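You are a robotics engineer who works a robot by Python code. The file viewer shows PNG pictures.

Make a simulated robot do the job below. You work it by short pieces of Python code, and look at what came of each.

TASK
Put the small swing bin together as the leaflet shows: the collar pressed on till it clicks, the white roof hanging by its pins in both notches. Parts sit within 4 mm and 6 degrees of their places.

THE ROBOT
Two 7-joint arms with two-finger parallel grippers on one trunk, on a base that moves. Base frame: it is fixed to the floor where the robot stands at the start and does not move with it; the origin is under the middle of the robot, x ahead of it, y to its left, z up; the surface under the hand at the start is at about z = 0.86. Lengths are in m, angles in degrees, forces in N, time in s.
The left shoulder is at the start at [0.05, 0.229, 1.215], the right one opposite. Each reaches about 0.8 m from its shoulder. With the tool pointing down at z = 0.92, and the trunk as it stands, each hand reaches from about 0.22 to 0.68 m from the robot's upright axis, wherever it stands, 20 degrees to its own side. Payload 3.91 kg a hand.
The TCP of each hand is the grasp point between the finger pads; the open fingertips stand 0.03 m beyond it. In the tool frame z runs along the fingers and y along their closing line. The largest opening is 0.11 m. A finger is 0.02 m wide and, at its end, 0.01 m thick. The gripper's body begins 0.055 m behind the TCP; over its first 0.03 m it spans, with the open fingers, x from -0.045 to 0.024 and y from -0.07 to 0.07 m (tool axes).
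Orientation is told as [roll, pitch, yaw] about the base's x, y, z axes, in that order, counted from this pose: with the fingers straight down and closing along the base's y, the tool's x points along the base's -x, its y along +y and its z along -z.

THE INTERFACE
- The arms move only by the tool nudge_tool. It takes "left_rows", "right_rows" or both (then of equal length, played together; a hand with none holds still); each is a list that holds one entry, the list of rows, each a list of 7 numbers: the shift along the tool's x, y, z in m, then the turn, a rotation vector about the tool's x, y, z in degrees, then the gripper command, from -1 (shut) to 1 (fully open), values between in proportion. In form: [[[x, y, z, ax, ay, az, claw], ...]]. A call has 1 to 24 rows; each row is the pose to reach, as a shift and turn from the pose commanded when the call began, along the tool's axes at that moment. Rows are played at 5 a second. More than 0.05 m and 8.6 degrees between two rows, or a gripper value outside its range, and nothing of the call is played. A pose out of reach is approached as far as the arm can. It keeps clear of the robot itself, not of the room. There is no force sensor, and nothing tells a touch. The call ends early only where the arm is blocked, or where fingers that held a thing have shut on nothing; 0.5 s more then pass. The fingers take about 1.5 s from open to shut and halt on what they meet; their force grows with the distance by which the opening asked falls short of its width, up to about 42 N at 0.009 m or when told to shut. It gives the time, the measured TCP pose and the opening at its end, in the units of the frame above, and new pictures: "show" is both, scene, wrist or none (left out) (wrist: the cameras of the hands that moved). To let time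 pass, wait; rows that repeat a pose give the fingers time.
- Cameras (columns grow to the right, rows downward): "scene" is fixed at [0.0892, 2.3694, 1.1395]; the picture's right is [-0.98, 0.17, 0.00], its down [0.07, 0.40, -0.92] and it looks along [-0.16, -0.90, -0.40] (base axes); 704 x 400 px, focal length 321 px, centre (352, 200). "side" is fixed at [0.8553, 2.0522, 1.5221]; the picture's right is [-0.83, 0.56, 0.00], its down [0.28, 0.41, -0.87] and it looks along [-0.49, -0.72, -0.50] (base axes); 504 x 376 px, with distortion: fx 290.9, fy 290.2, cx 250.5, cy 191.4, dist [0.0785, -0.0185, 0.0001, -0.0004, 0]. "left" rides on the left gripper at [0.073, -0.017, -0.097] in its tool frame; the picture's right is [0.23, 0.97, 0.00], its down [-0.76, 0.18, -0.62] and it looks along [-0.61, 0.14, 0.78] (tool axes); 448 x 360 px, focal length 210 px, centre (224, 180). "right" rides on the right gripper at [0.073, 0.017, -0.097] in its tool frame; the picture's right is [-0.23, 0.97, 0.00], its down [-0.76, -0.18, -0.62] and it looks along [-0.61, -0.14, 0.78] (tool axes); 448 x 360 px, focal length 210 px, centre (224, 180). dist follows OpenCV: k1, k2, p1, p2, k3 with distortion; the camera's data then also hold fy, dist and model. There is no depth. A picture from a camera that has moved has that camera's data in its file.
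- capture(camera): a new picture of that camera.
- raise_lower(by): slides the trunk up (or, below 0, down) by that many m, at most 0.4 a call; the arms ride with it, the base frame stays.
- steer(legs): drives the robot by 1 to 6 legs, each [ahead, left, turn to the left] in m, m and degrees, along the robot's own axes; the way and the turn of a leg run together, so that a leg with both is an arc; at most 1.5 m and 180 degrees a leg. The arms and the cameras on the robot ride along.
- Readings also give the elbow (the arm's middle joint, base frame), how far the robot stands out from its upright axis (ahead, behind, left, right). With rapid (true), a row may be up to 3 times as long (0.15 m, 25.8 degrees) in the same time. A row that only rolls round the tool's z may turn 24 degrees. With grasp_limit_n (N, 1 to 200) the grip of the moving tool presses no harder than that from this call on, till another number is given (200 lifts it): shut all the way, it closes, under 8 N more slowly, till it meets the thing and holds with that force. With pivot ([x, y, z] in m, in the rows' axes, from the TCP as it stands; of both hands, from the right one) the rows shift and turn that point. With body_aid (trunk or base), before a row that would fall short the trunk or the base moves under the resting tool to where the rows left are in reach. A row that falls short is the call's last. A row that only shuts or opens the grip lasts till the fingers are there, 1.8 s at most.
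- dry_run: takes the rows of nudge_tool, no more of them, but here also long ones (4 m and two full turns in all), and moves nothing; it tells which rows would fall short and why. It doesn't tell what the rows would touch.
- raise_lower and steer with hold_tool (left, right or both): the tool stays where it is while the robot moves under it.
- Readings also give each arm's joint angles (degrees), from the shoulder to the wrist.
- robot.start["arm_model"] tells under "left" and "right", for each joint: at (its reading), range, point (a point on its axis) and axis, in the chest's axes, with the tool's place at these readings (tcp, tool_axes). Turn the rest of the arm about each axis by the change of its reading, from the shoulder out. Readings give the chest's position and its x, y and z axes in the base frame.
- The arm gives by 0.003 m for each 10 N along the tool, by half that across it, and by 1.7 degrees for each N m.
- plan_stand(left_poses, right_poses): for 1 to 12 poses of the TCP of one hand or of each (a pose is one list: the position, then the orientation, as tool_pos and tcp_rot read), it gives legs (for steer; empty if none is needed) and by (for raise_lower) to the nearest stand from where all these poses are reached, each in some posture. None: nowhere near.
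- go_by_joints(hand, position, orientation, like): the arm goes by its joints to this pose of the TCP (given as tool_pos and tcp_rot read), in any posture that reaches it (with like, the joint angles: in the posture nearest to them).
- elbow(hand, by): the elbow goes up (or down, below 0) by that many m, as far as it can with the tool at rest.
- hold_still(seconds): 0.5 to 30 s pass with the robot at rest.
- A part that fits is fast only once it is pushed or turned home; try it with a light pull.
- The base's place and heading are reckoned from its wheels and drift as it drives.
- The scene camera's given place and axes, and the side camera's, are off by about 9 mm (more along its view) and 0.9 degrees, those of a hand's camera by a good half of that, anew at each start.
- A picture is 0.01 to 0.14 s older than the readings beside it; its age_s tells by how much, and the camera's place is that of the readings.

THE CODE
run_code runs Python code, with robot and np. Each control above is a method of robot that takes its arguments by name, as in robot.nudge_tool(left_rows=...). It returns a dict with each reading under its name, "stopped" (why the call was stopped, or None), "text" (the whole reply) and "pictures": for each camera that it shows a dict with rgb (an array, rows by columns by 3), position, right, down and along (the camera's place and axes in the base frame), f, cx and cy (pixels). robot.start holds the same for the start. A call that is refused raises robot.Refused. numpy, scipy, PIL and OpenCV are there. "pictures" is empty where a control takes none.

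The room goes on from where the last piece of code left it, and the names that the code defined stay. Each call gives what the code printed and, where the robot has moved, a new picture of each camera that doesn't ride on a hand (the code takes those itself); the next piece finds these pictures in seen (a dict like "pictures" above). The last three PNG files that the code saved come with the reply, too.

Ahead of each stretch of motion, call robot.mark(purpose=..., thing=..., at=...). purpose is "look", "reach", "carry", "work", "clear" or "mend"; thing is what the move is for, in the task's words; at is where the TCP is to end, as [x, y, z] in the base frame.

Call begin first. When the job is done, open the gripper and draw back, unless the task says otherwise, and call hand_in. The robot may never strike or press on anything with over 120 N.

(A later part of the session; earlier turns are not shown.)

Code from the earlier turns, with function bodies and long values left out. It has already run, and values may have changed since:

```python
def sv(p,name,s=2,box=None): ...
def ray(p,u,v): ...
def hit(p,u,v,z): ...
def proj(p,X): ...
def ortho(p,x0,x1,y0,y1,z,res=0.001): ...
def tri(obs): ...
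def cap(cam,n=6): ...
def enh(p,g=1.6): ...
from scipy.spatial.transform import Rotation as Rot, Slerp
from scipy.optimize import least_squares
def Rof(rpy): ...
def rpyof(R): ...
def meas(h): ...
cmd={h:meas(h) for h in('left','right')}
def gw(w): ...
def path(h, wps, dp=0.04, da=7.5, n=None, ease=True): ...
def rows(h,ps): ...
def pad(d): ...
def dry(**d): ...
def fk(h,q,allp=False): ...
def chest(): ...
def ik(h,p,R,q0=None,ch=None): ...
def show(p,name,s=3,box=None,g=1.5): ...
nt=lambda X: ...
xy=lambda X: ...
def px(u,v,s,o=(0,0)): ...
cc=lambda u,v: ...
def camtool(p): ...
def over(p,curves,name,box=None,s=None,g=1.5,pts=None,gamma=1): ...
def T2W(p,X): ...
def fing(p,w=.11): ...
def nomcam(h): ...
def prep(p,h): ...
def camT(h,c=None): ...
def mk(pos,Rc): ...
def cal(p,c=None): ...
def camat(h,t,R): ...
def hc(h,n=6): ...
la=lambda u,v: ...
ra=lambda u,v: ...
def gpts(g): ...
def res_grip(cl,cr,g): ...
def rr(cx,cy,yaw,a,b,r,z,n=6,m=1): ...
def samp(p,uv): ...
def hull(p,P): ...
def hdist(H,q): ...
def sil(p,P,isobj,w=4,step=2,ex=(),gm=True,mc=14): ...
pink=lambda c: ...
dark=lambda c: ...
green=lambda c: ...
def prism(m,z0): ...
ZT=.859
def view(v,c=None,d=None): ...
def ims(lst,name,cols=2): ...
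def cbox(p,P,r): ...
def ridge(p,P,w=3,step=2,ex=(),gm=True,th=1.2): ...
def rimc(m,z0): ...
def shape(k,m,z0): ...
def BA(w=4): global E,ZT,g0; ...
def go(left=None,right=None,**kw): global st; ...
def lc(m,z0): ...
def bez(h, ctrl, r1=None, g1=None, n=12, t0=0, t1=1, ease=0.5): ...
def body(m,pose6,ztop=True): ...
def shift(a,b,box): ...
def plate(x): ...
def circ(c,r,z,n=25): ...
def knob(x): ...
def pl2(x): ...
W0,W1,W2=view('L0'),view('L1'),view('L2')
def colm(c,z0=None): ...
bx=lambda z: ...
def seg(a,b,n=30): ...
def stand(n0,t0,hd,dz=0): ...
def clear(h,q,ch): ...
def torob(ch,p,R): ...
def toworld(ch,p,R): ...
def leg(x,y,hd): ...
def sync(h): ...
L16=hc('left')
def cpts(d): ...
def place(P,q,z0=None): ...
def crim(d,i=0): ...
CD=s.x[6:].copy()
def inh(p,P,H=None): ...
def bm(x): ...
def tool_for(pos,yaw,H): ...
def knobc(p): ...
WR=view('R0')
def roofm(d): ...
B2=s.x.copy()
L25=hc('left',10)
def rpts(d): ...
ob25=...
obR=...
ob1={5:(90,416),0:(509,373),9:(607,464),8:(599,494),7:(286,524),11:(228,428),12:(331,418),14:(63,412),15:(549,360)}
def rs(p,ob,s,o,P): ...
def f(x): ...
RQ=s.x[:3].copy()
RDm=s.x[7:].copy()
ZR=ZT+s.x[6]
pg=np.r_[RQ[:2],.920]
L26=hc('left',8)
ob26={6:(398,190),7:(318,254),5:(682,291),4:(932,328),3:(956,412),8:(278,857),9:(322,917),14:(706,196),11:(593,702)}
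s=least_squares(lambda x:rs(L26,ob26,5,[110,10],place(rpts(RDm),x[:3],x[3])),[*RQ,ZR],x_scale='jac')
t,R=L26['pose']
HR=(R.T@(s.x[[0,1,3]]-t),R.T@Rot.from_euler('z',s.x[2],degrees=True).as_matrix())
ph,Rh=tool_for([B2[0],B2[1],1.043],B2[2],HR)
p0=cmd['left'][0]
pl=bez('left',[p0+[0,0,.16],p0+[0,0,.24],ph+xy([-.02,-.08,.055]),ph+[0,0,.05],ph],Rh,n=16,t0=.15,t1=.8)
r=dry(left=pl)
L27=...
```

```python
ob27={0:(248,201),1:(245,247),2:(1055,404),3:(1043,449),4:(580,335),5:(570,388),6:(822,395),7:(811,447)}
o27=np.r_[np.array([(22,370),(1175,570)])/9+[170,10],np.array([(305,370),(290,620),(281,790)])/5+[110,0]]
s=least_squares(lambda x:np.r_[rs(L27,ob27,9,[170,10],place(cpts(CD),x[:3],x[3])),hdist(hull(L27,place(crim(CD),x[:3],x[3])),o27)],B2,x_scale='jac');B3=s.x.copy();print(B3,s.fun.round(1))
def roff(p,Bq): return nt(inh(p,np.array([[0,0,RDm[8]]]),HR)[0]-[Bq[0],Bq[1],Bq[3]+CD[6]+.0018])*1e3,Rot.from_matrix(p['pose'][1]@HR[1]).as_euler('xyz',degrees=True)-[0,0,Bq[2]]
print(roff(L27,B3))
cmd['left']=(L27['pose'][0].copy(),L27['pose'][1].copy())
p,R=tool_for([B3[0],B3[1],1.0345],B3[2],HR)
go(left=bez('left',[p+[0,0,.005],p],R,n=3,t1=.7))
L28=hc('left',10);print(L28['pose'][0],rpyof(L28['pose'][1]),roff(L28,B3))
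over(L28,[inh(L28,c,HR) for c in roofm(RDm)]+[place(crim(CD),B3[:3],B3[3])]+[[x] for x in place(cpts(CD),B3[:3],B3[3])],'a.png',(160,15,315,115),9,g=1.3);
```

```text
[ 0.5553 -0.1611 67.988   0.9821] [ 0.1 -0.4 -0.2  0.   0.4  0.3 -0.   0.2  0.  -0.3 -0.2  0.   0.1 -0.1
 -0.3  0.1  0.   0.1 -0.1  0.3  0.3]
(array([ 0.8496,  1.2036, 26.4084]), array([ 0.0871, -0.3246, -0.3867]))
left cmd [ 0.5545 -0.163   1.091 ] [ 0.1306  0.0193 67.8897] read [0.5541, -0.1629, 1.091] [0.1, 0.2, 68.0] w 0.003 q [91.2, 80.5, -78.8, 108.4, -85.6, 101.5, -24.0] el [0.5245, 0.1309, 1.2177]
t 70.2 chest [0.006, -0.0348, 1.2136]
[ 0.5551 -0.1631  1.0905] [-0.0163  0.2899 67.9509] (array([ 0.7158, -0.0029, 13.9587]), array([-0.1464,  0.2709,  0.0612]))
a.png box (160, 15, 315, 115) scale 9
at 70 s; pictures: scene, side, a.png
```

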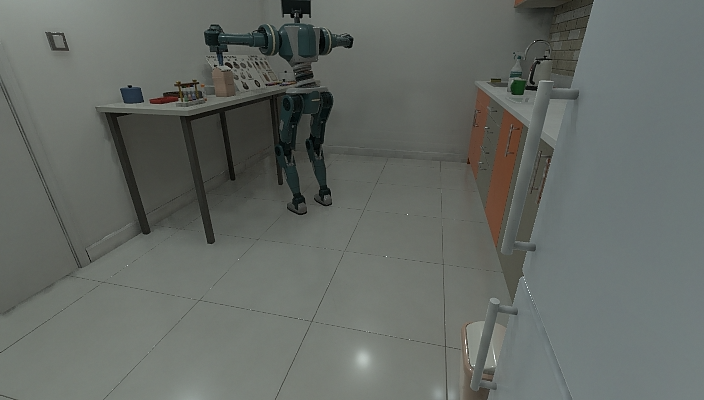

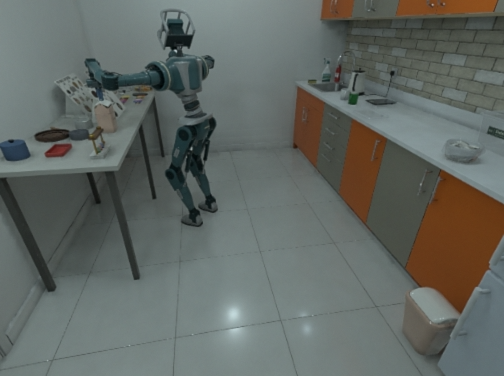

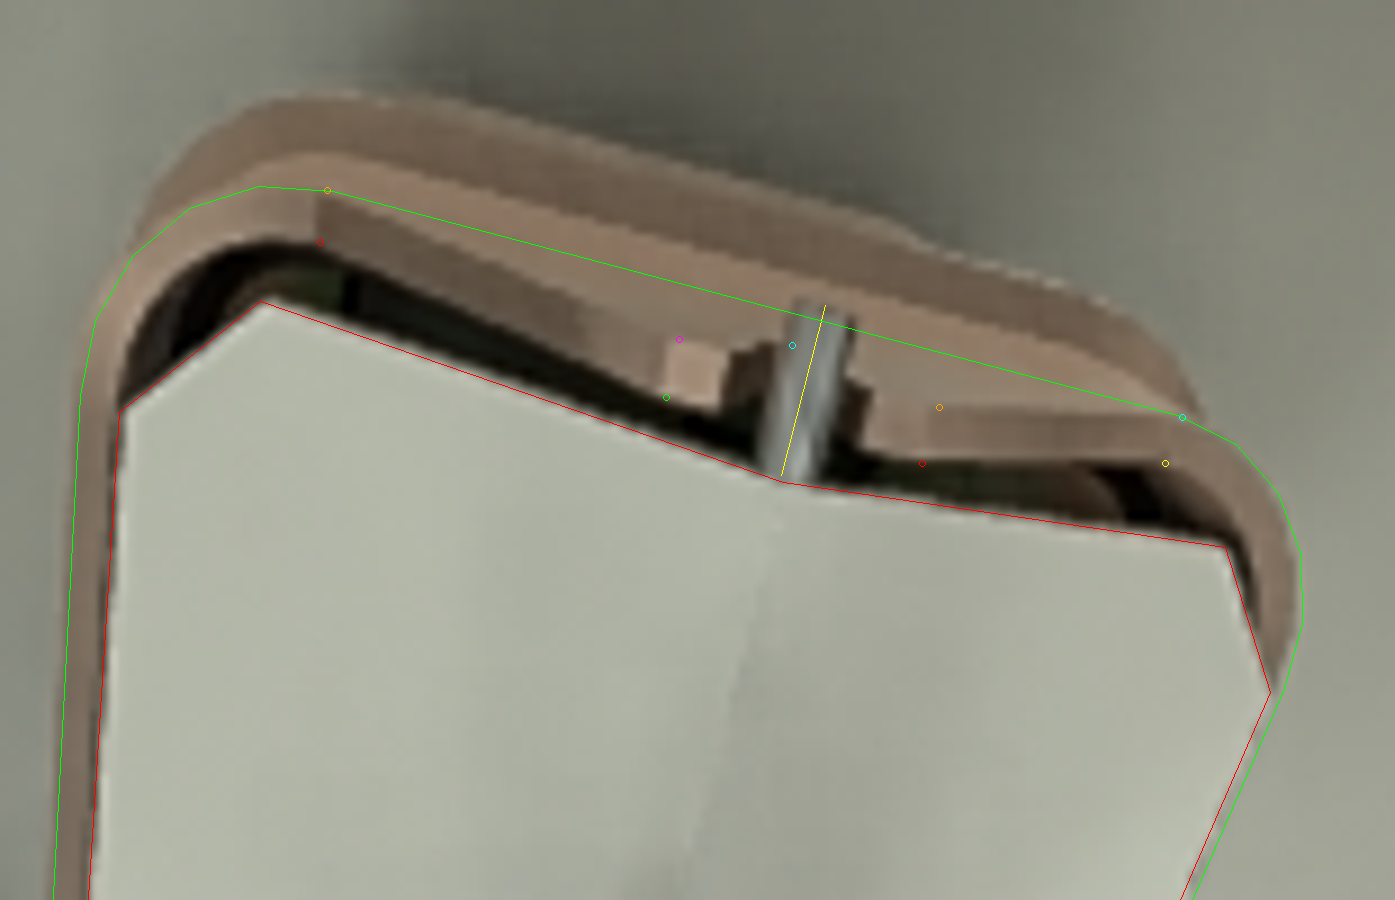

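```python
p,R=cmd['left']
go(left=[(p-[0,0,d],R,-1.) for d in(.003,.007,.011,.0142)])
L29=hc('left',10);print(L29['pose'][0],rpyof(L29['pose'][1]),roff(L29,B3))
over(L29,[inh(L29,c,HR) for c in roofm(RDm)]+[place(crim(CD),B3[:3],B3[3])]+[[x] for x in place(cpts(CD),B3[:3],B3[3])],'a.png',(135,10,330,220),5,g=1.3);over(L29,[],'b.png',(160,15,315,115),8,g=1.3);
```

```text
left cmd [ 0.5545 -0.163   1.0768] [ 0.1306  0.0193 67.8897] read [0.554, -0.1635, 1.0805] [0.0, 0.0, 68.2] w 0.003 q [89.8, 80.6, -79.4, 108.6, -86.6, 99.9, -23.9] el [0.5247, 0.1326, 1.2164]
t 71.3 chest [0.0051, -0.0332, 1.2144]
[ 0.5544 -0.1622  1.0803] [ 0.1068  0.0436 68.1073] (array([-0.4039,  0.6541,  3.7163]), array([-0.0237,  0.0243,  0.2175]))
a.png box (135, 10, 330, 220) scale 5
b.png box (160, 15, 315, 115) scale 8
at 71 s; pictures: scene, side, a.png, b.png
```

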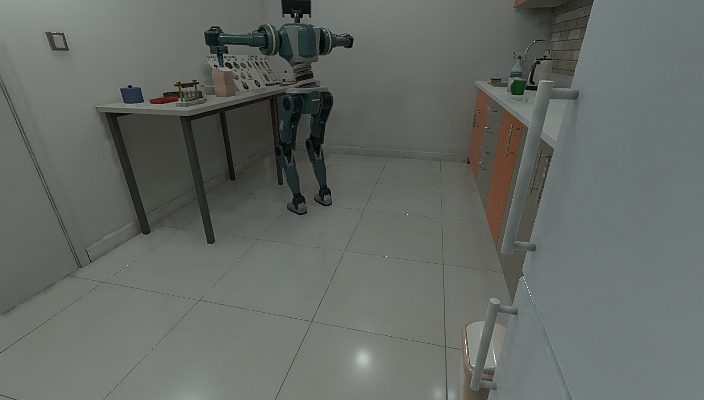

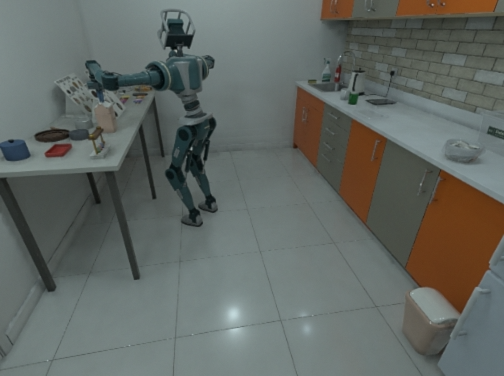

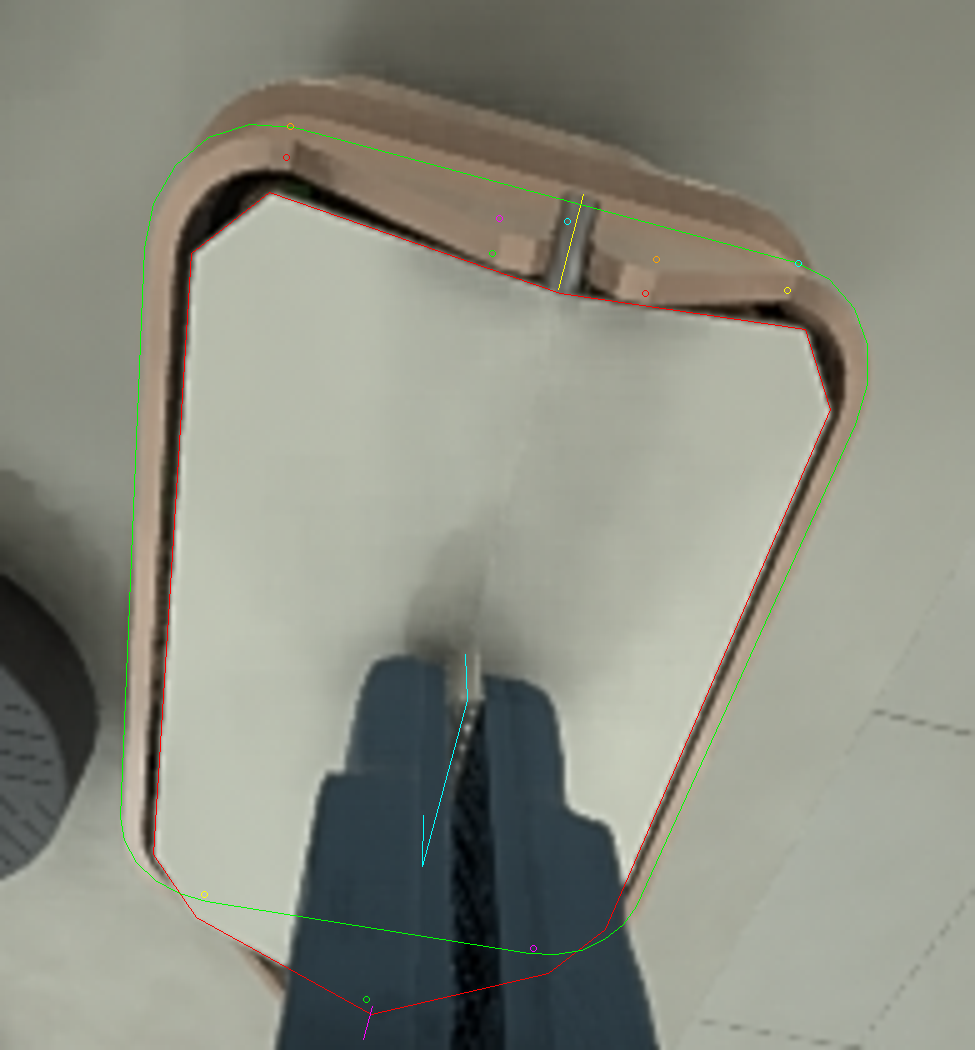

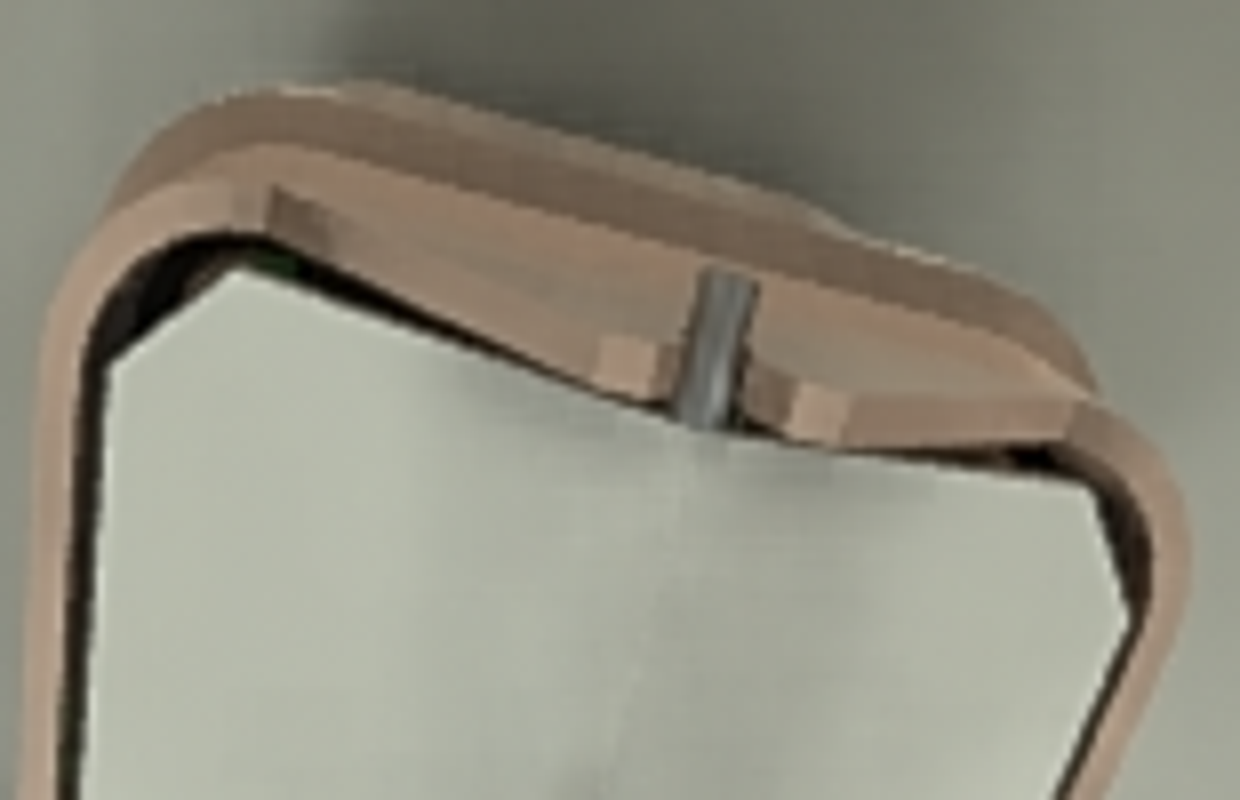

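```python
ob29={0:(272,185),1:(264,233),2:(1078,401),3:(1061,442),4:(604,333),5:(594,388),6:(853,393),7:(836,448)}
o29=np.r_[np.array([(41,340),(22,780),(1193,560),(1150,720)])/8+[160,15],np.array([(124,820),(128,640),(750,660),(660,870)])/5+[135,10]]
s=least_squares(lambda x:np.r_[rs(L29,ob29,8,[160,15],place(cpts(CD),x[:3],x[3])),hdist(hull(L29,place(crim(CD),x[:3],x[3])),o29)],B3,x_scale='jac');B4=s.x.copy();print(B4,s.fun.round(1),roff(L29,B4))
R29=hc('right',10);S3=cap('side',10);C3=cap('scene',10)
ims([over(R29,[],'/tmp/t.jpg',(245,165,305,225),10,g=1.6),over(S3,[],'/tmp/t.jpg',(75,80,135,140),10,g=1.7),over(C3,[],'/tmp/t.jpg',(195,45,255,105),10,g=1.7),over(L16,[],'/tmp/t.jpg',(192,175,232,215),15,g=1.7)],'a.png')
```

```text
[ 0.5551 -0.1599 68.0466  0.9827] [-0.4 -0.3 -0.1 -0.1  0.3 -0.3  0.3 -0.1  0.1 -0.1 -0.3  0.   0.2  0.5
  0.2  0.4  0.3 -0.4  0.3  0.9 -0.1  0.6 -0.7  0.3] (array([ 0.2301, -0.3529,  3.0875]), array([-0.0237,  0.0243,  0.1589]))
/tmp/t.jpg box (245, 165, 305, 225) scale 10
/tmp/t.jpg box (75, 80, 135, 140) scale 10
/tmp/t.jpg box (195, 45, 255, 105) scale 10
/tmp/t.jpg box (192, 175, 232, 215) scale 15
at 71 s; pictures: a.png
```

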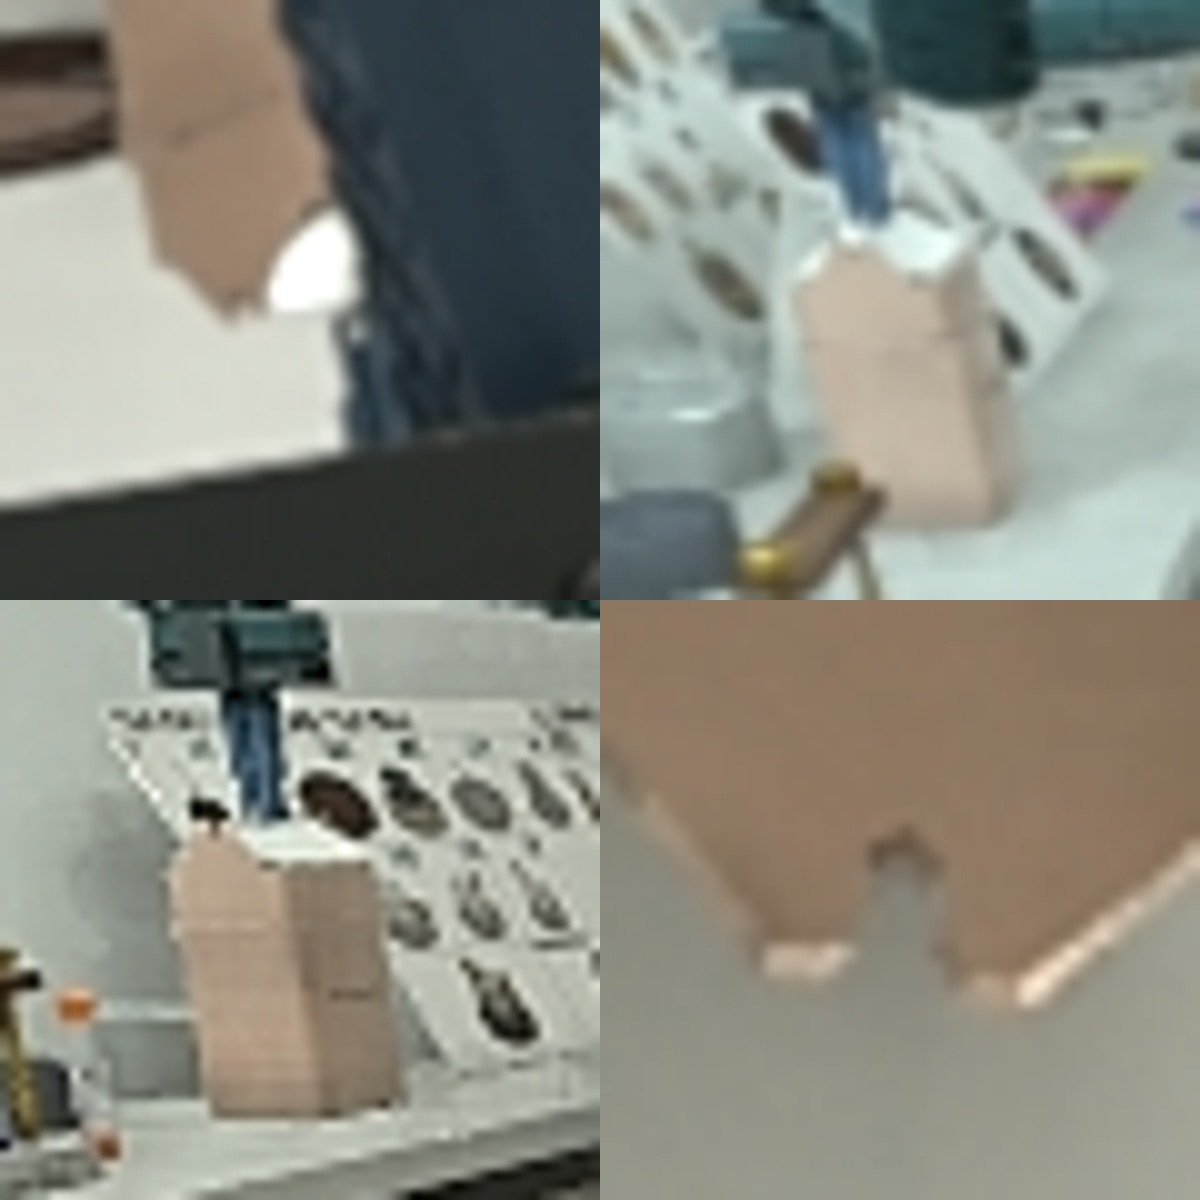

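```python
p,R=cmd['left'];p=p+[0,0,.003]
robot.mark(purpose='clear',thing='white roof',at=[float(p[0]),float(p[1]),1.125])
go(left=[(p,R,-1.),(p,R,gw(.02)),(p+[0,0,.010],R,gw(.035)),(p+[0,0,.026],R,gw(.05)),(p+[0,0,.045],R,gw(.065))])
L30=hc('left',10);print(L30['pose'][0],rpyof(L30['pose'][1]))
over(L30,[place(c,B4[:3],B4[3]+.0411) for c in roofm(RDm)]+[place(crim(CD),B4[:3],B4[3])],'a.png',(140,5,320,215),5,g=1.3);over(L30,[],'b.png',(150,10,310,205),7,g=1.3);
```

```text
left cmd [ 0.5545 -0.163   1.1248] [ 0.1306  0.0193 67.8897] read [0.5558, -0.1636, 1.1222] [0.0, 0.5, 68.2] w 0.0648 q [95.2, 79.2, -78.0, 106.7, -83.8, 105.6, -23.8] el [0.5238, 0.1282, 1.2261]
t 73.0 chest [0.0066, -0.0348, 1.2166]
[ 0.5565 -0.1622  1.1203] [ 0.0684  0.4693 68.265 ]
a.png box (140, 5, 320, 215) scale 5
b.png box (150, 10, 310, 205) scale 7
at 73 s; pictures: scene, side, a.png, b.png
```

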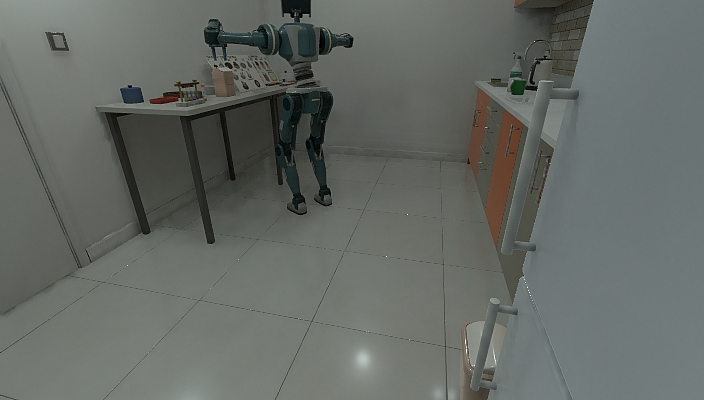

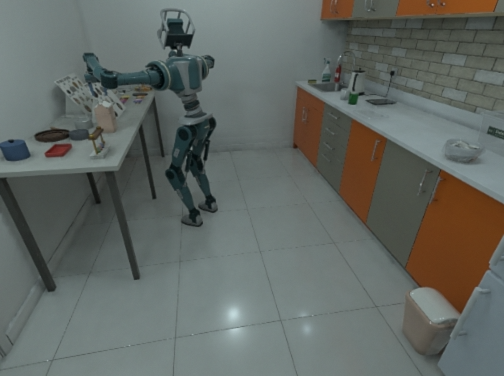

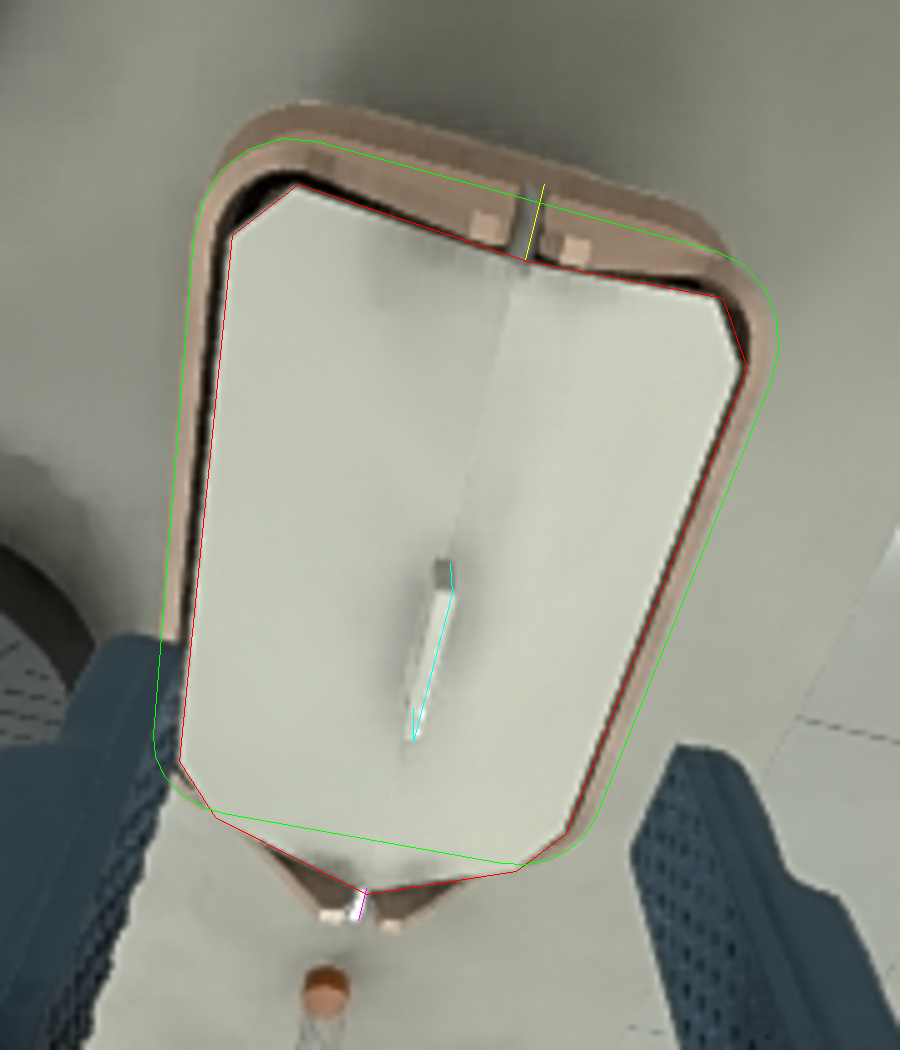

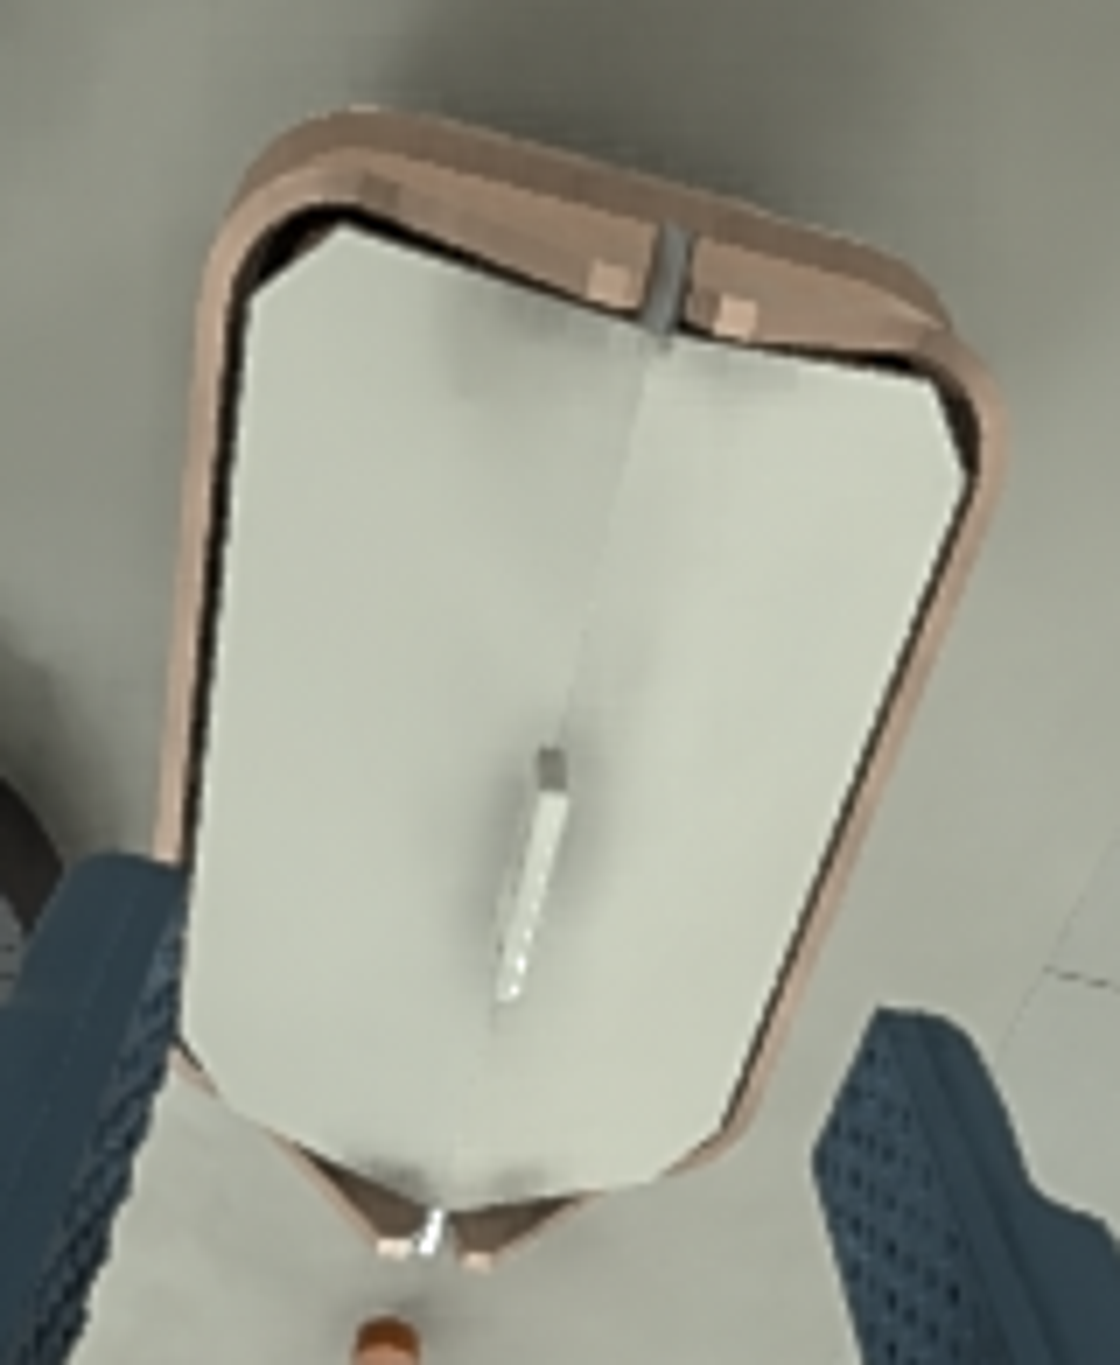

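```python
tg=xy([.47,-.08,1.16])
pl=bez('left',[cmd['left'][0]+xy([-.02,-.03,.025]),tg],[0,-10,62],1.,n=7)
r=dry(left=pl)
if 'every row' in r['text']:
    robot.mark(purpose='clear',thing='swing bin',at=[float(a) for a in tg])
    go(left=pl)
L31=hc('left',8)
over(L31,[],'a.png',g=1.3);over(L31,[place(c,B4[:3],B4[3]+.0411) for c in roofm(RDm)]+[place(crim(CD),B4[:3],B4[3]),rr(*B4[:3],.124,.0965,.0165,ZT-.001)],'b.png',cbox(L31,[[*B4[:2],.97]],75),7,g=1.3);
```

```text
7 rows: every row is in reach
left cmd [ 0.3968 -0.2642  1.16  ] [  0. -10.  62.] read [0.3979, -0.2645, 1.1599] [-0.2, -10.0, 62.1] w 0.1098 q [116.7, 47.7, -98.4, 109.1, -69.1, 105.1, 2.7] el [0.5192, -0.0226, 1.3116]
t 74.8 chest [0.0066, -0.035, 1.2163]
a.png box (0, 0, 448, 360) scale 3
b.png box (79, 76, 229, 226) scale 7
at 75 s; pictures: scene, side, a.png, b.png
```

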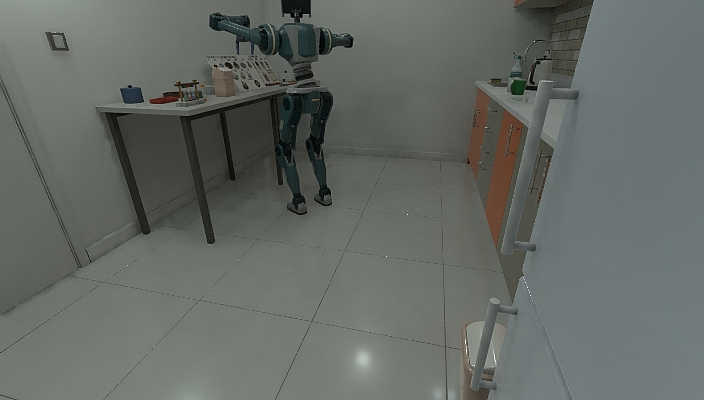

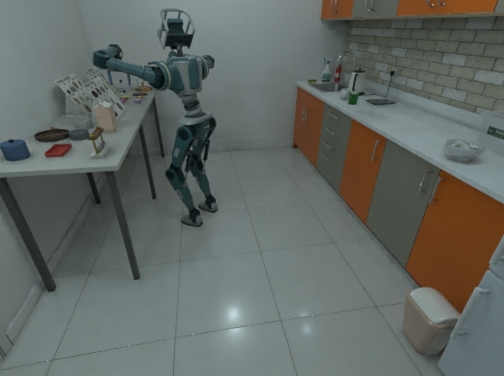

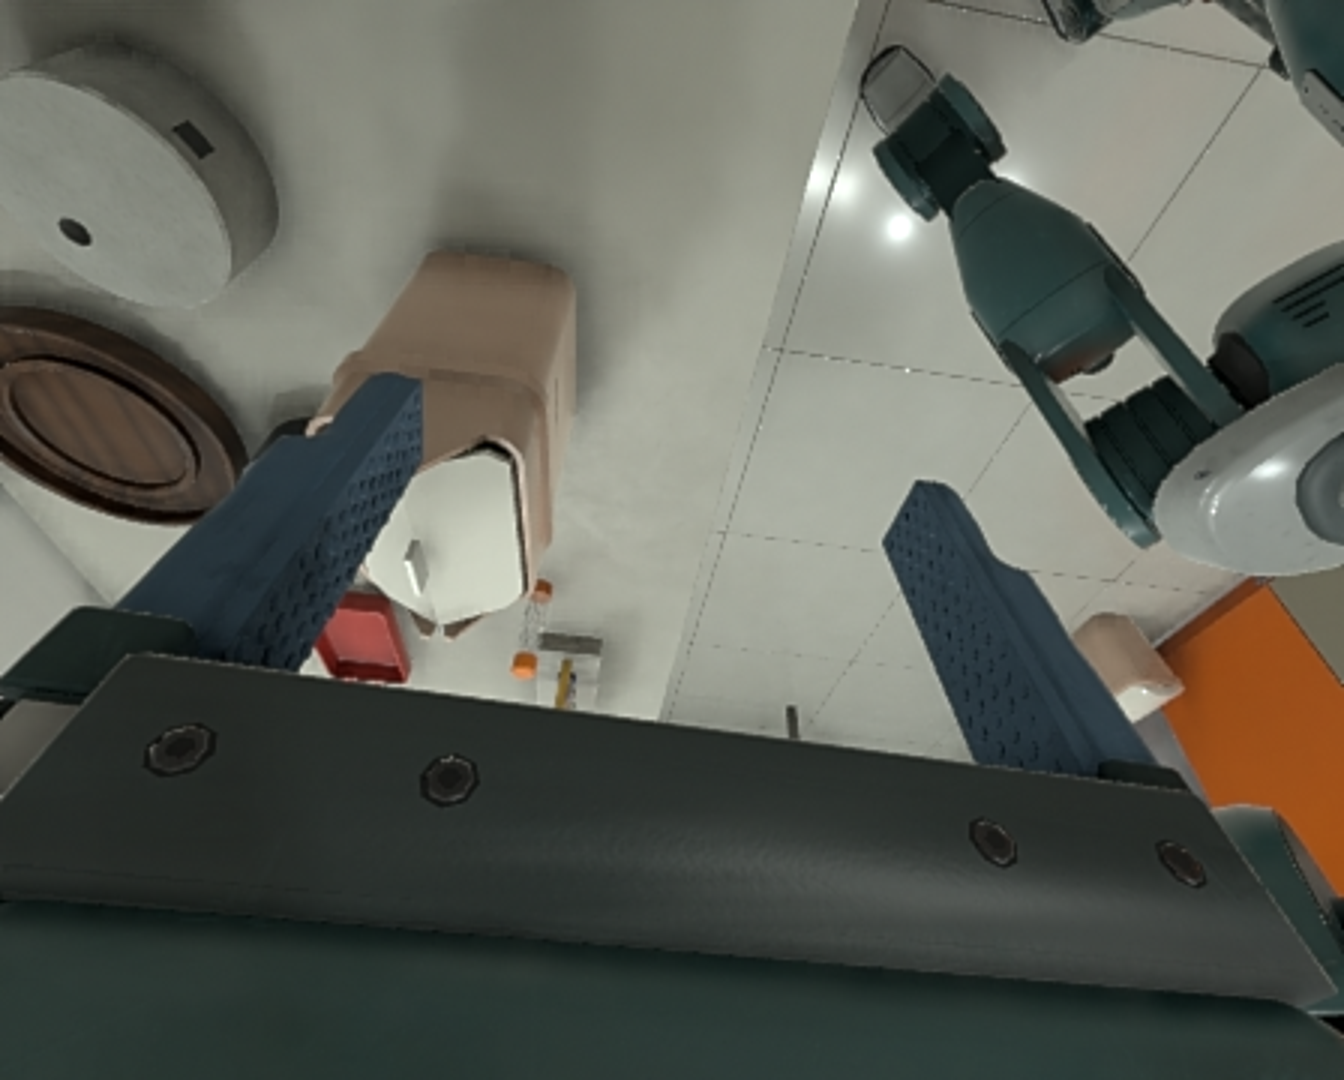

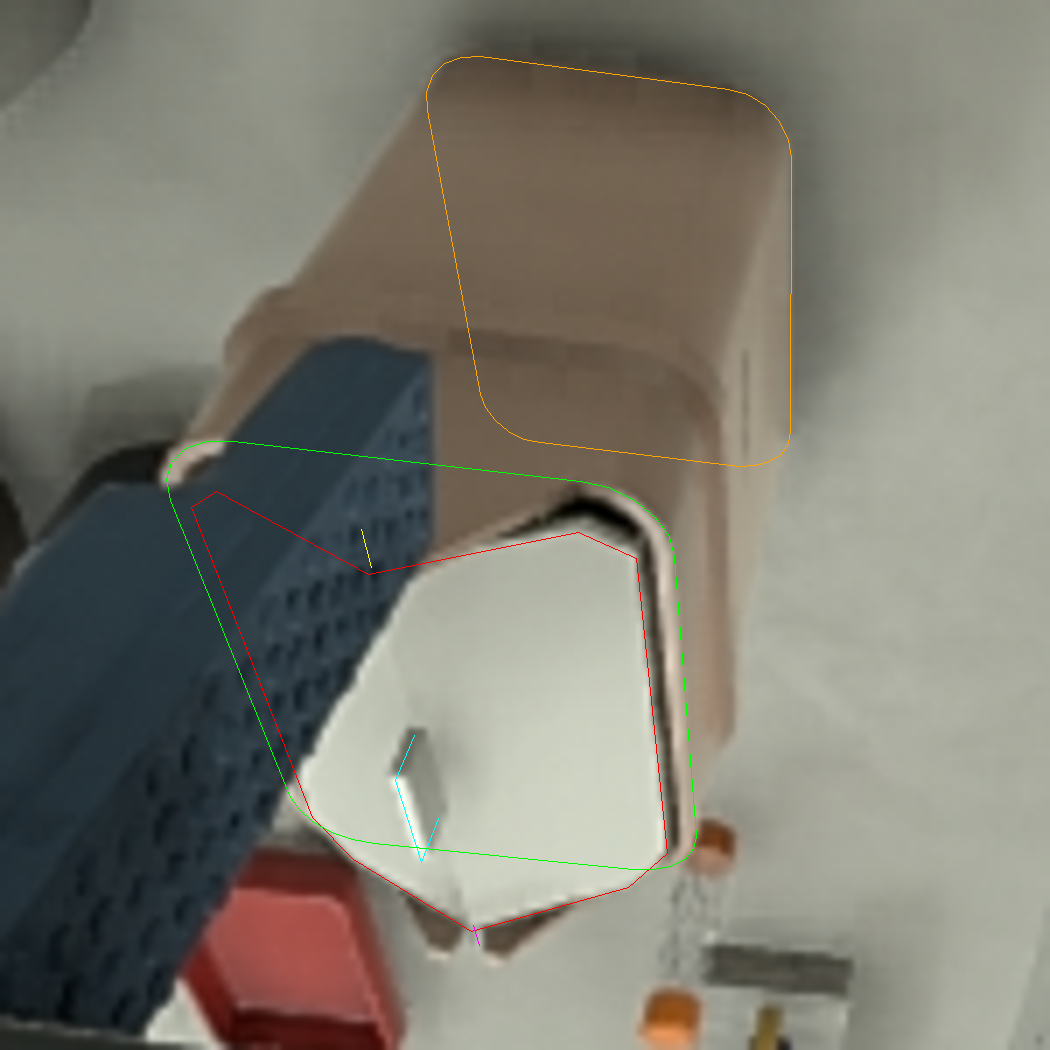

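Request:
hand_in()

```text
Handed in.
```

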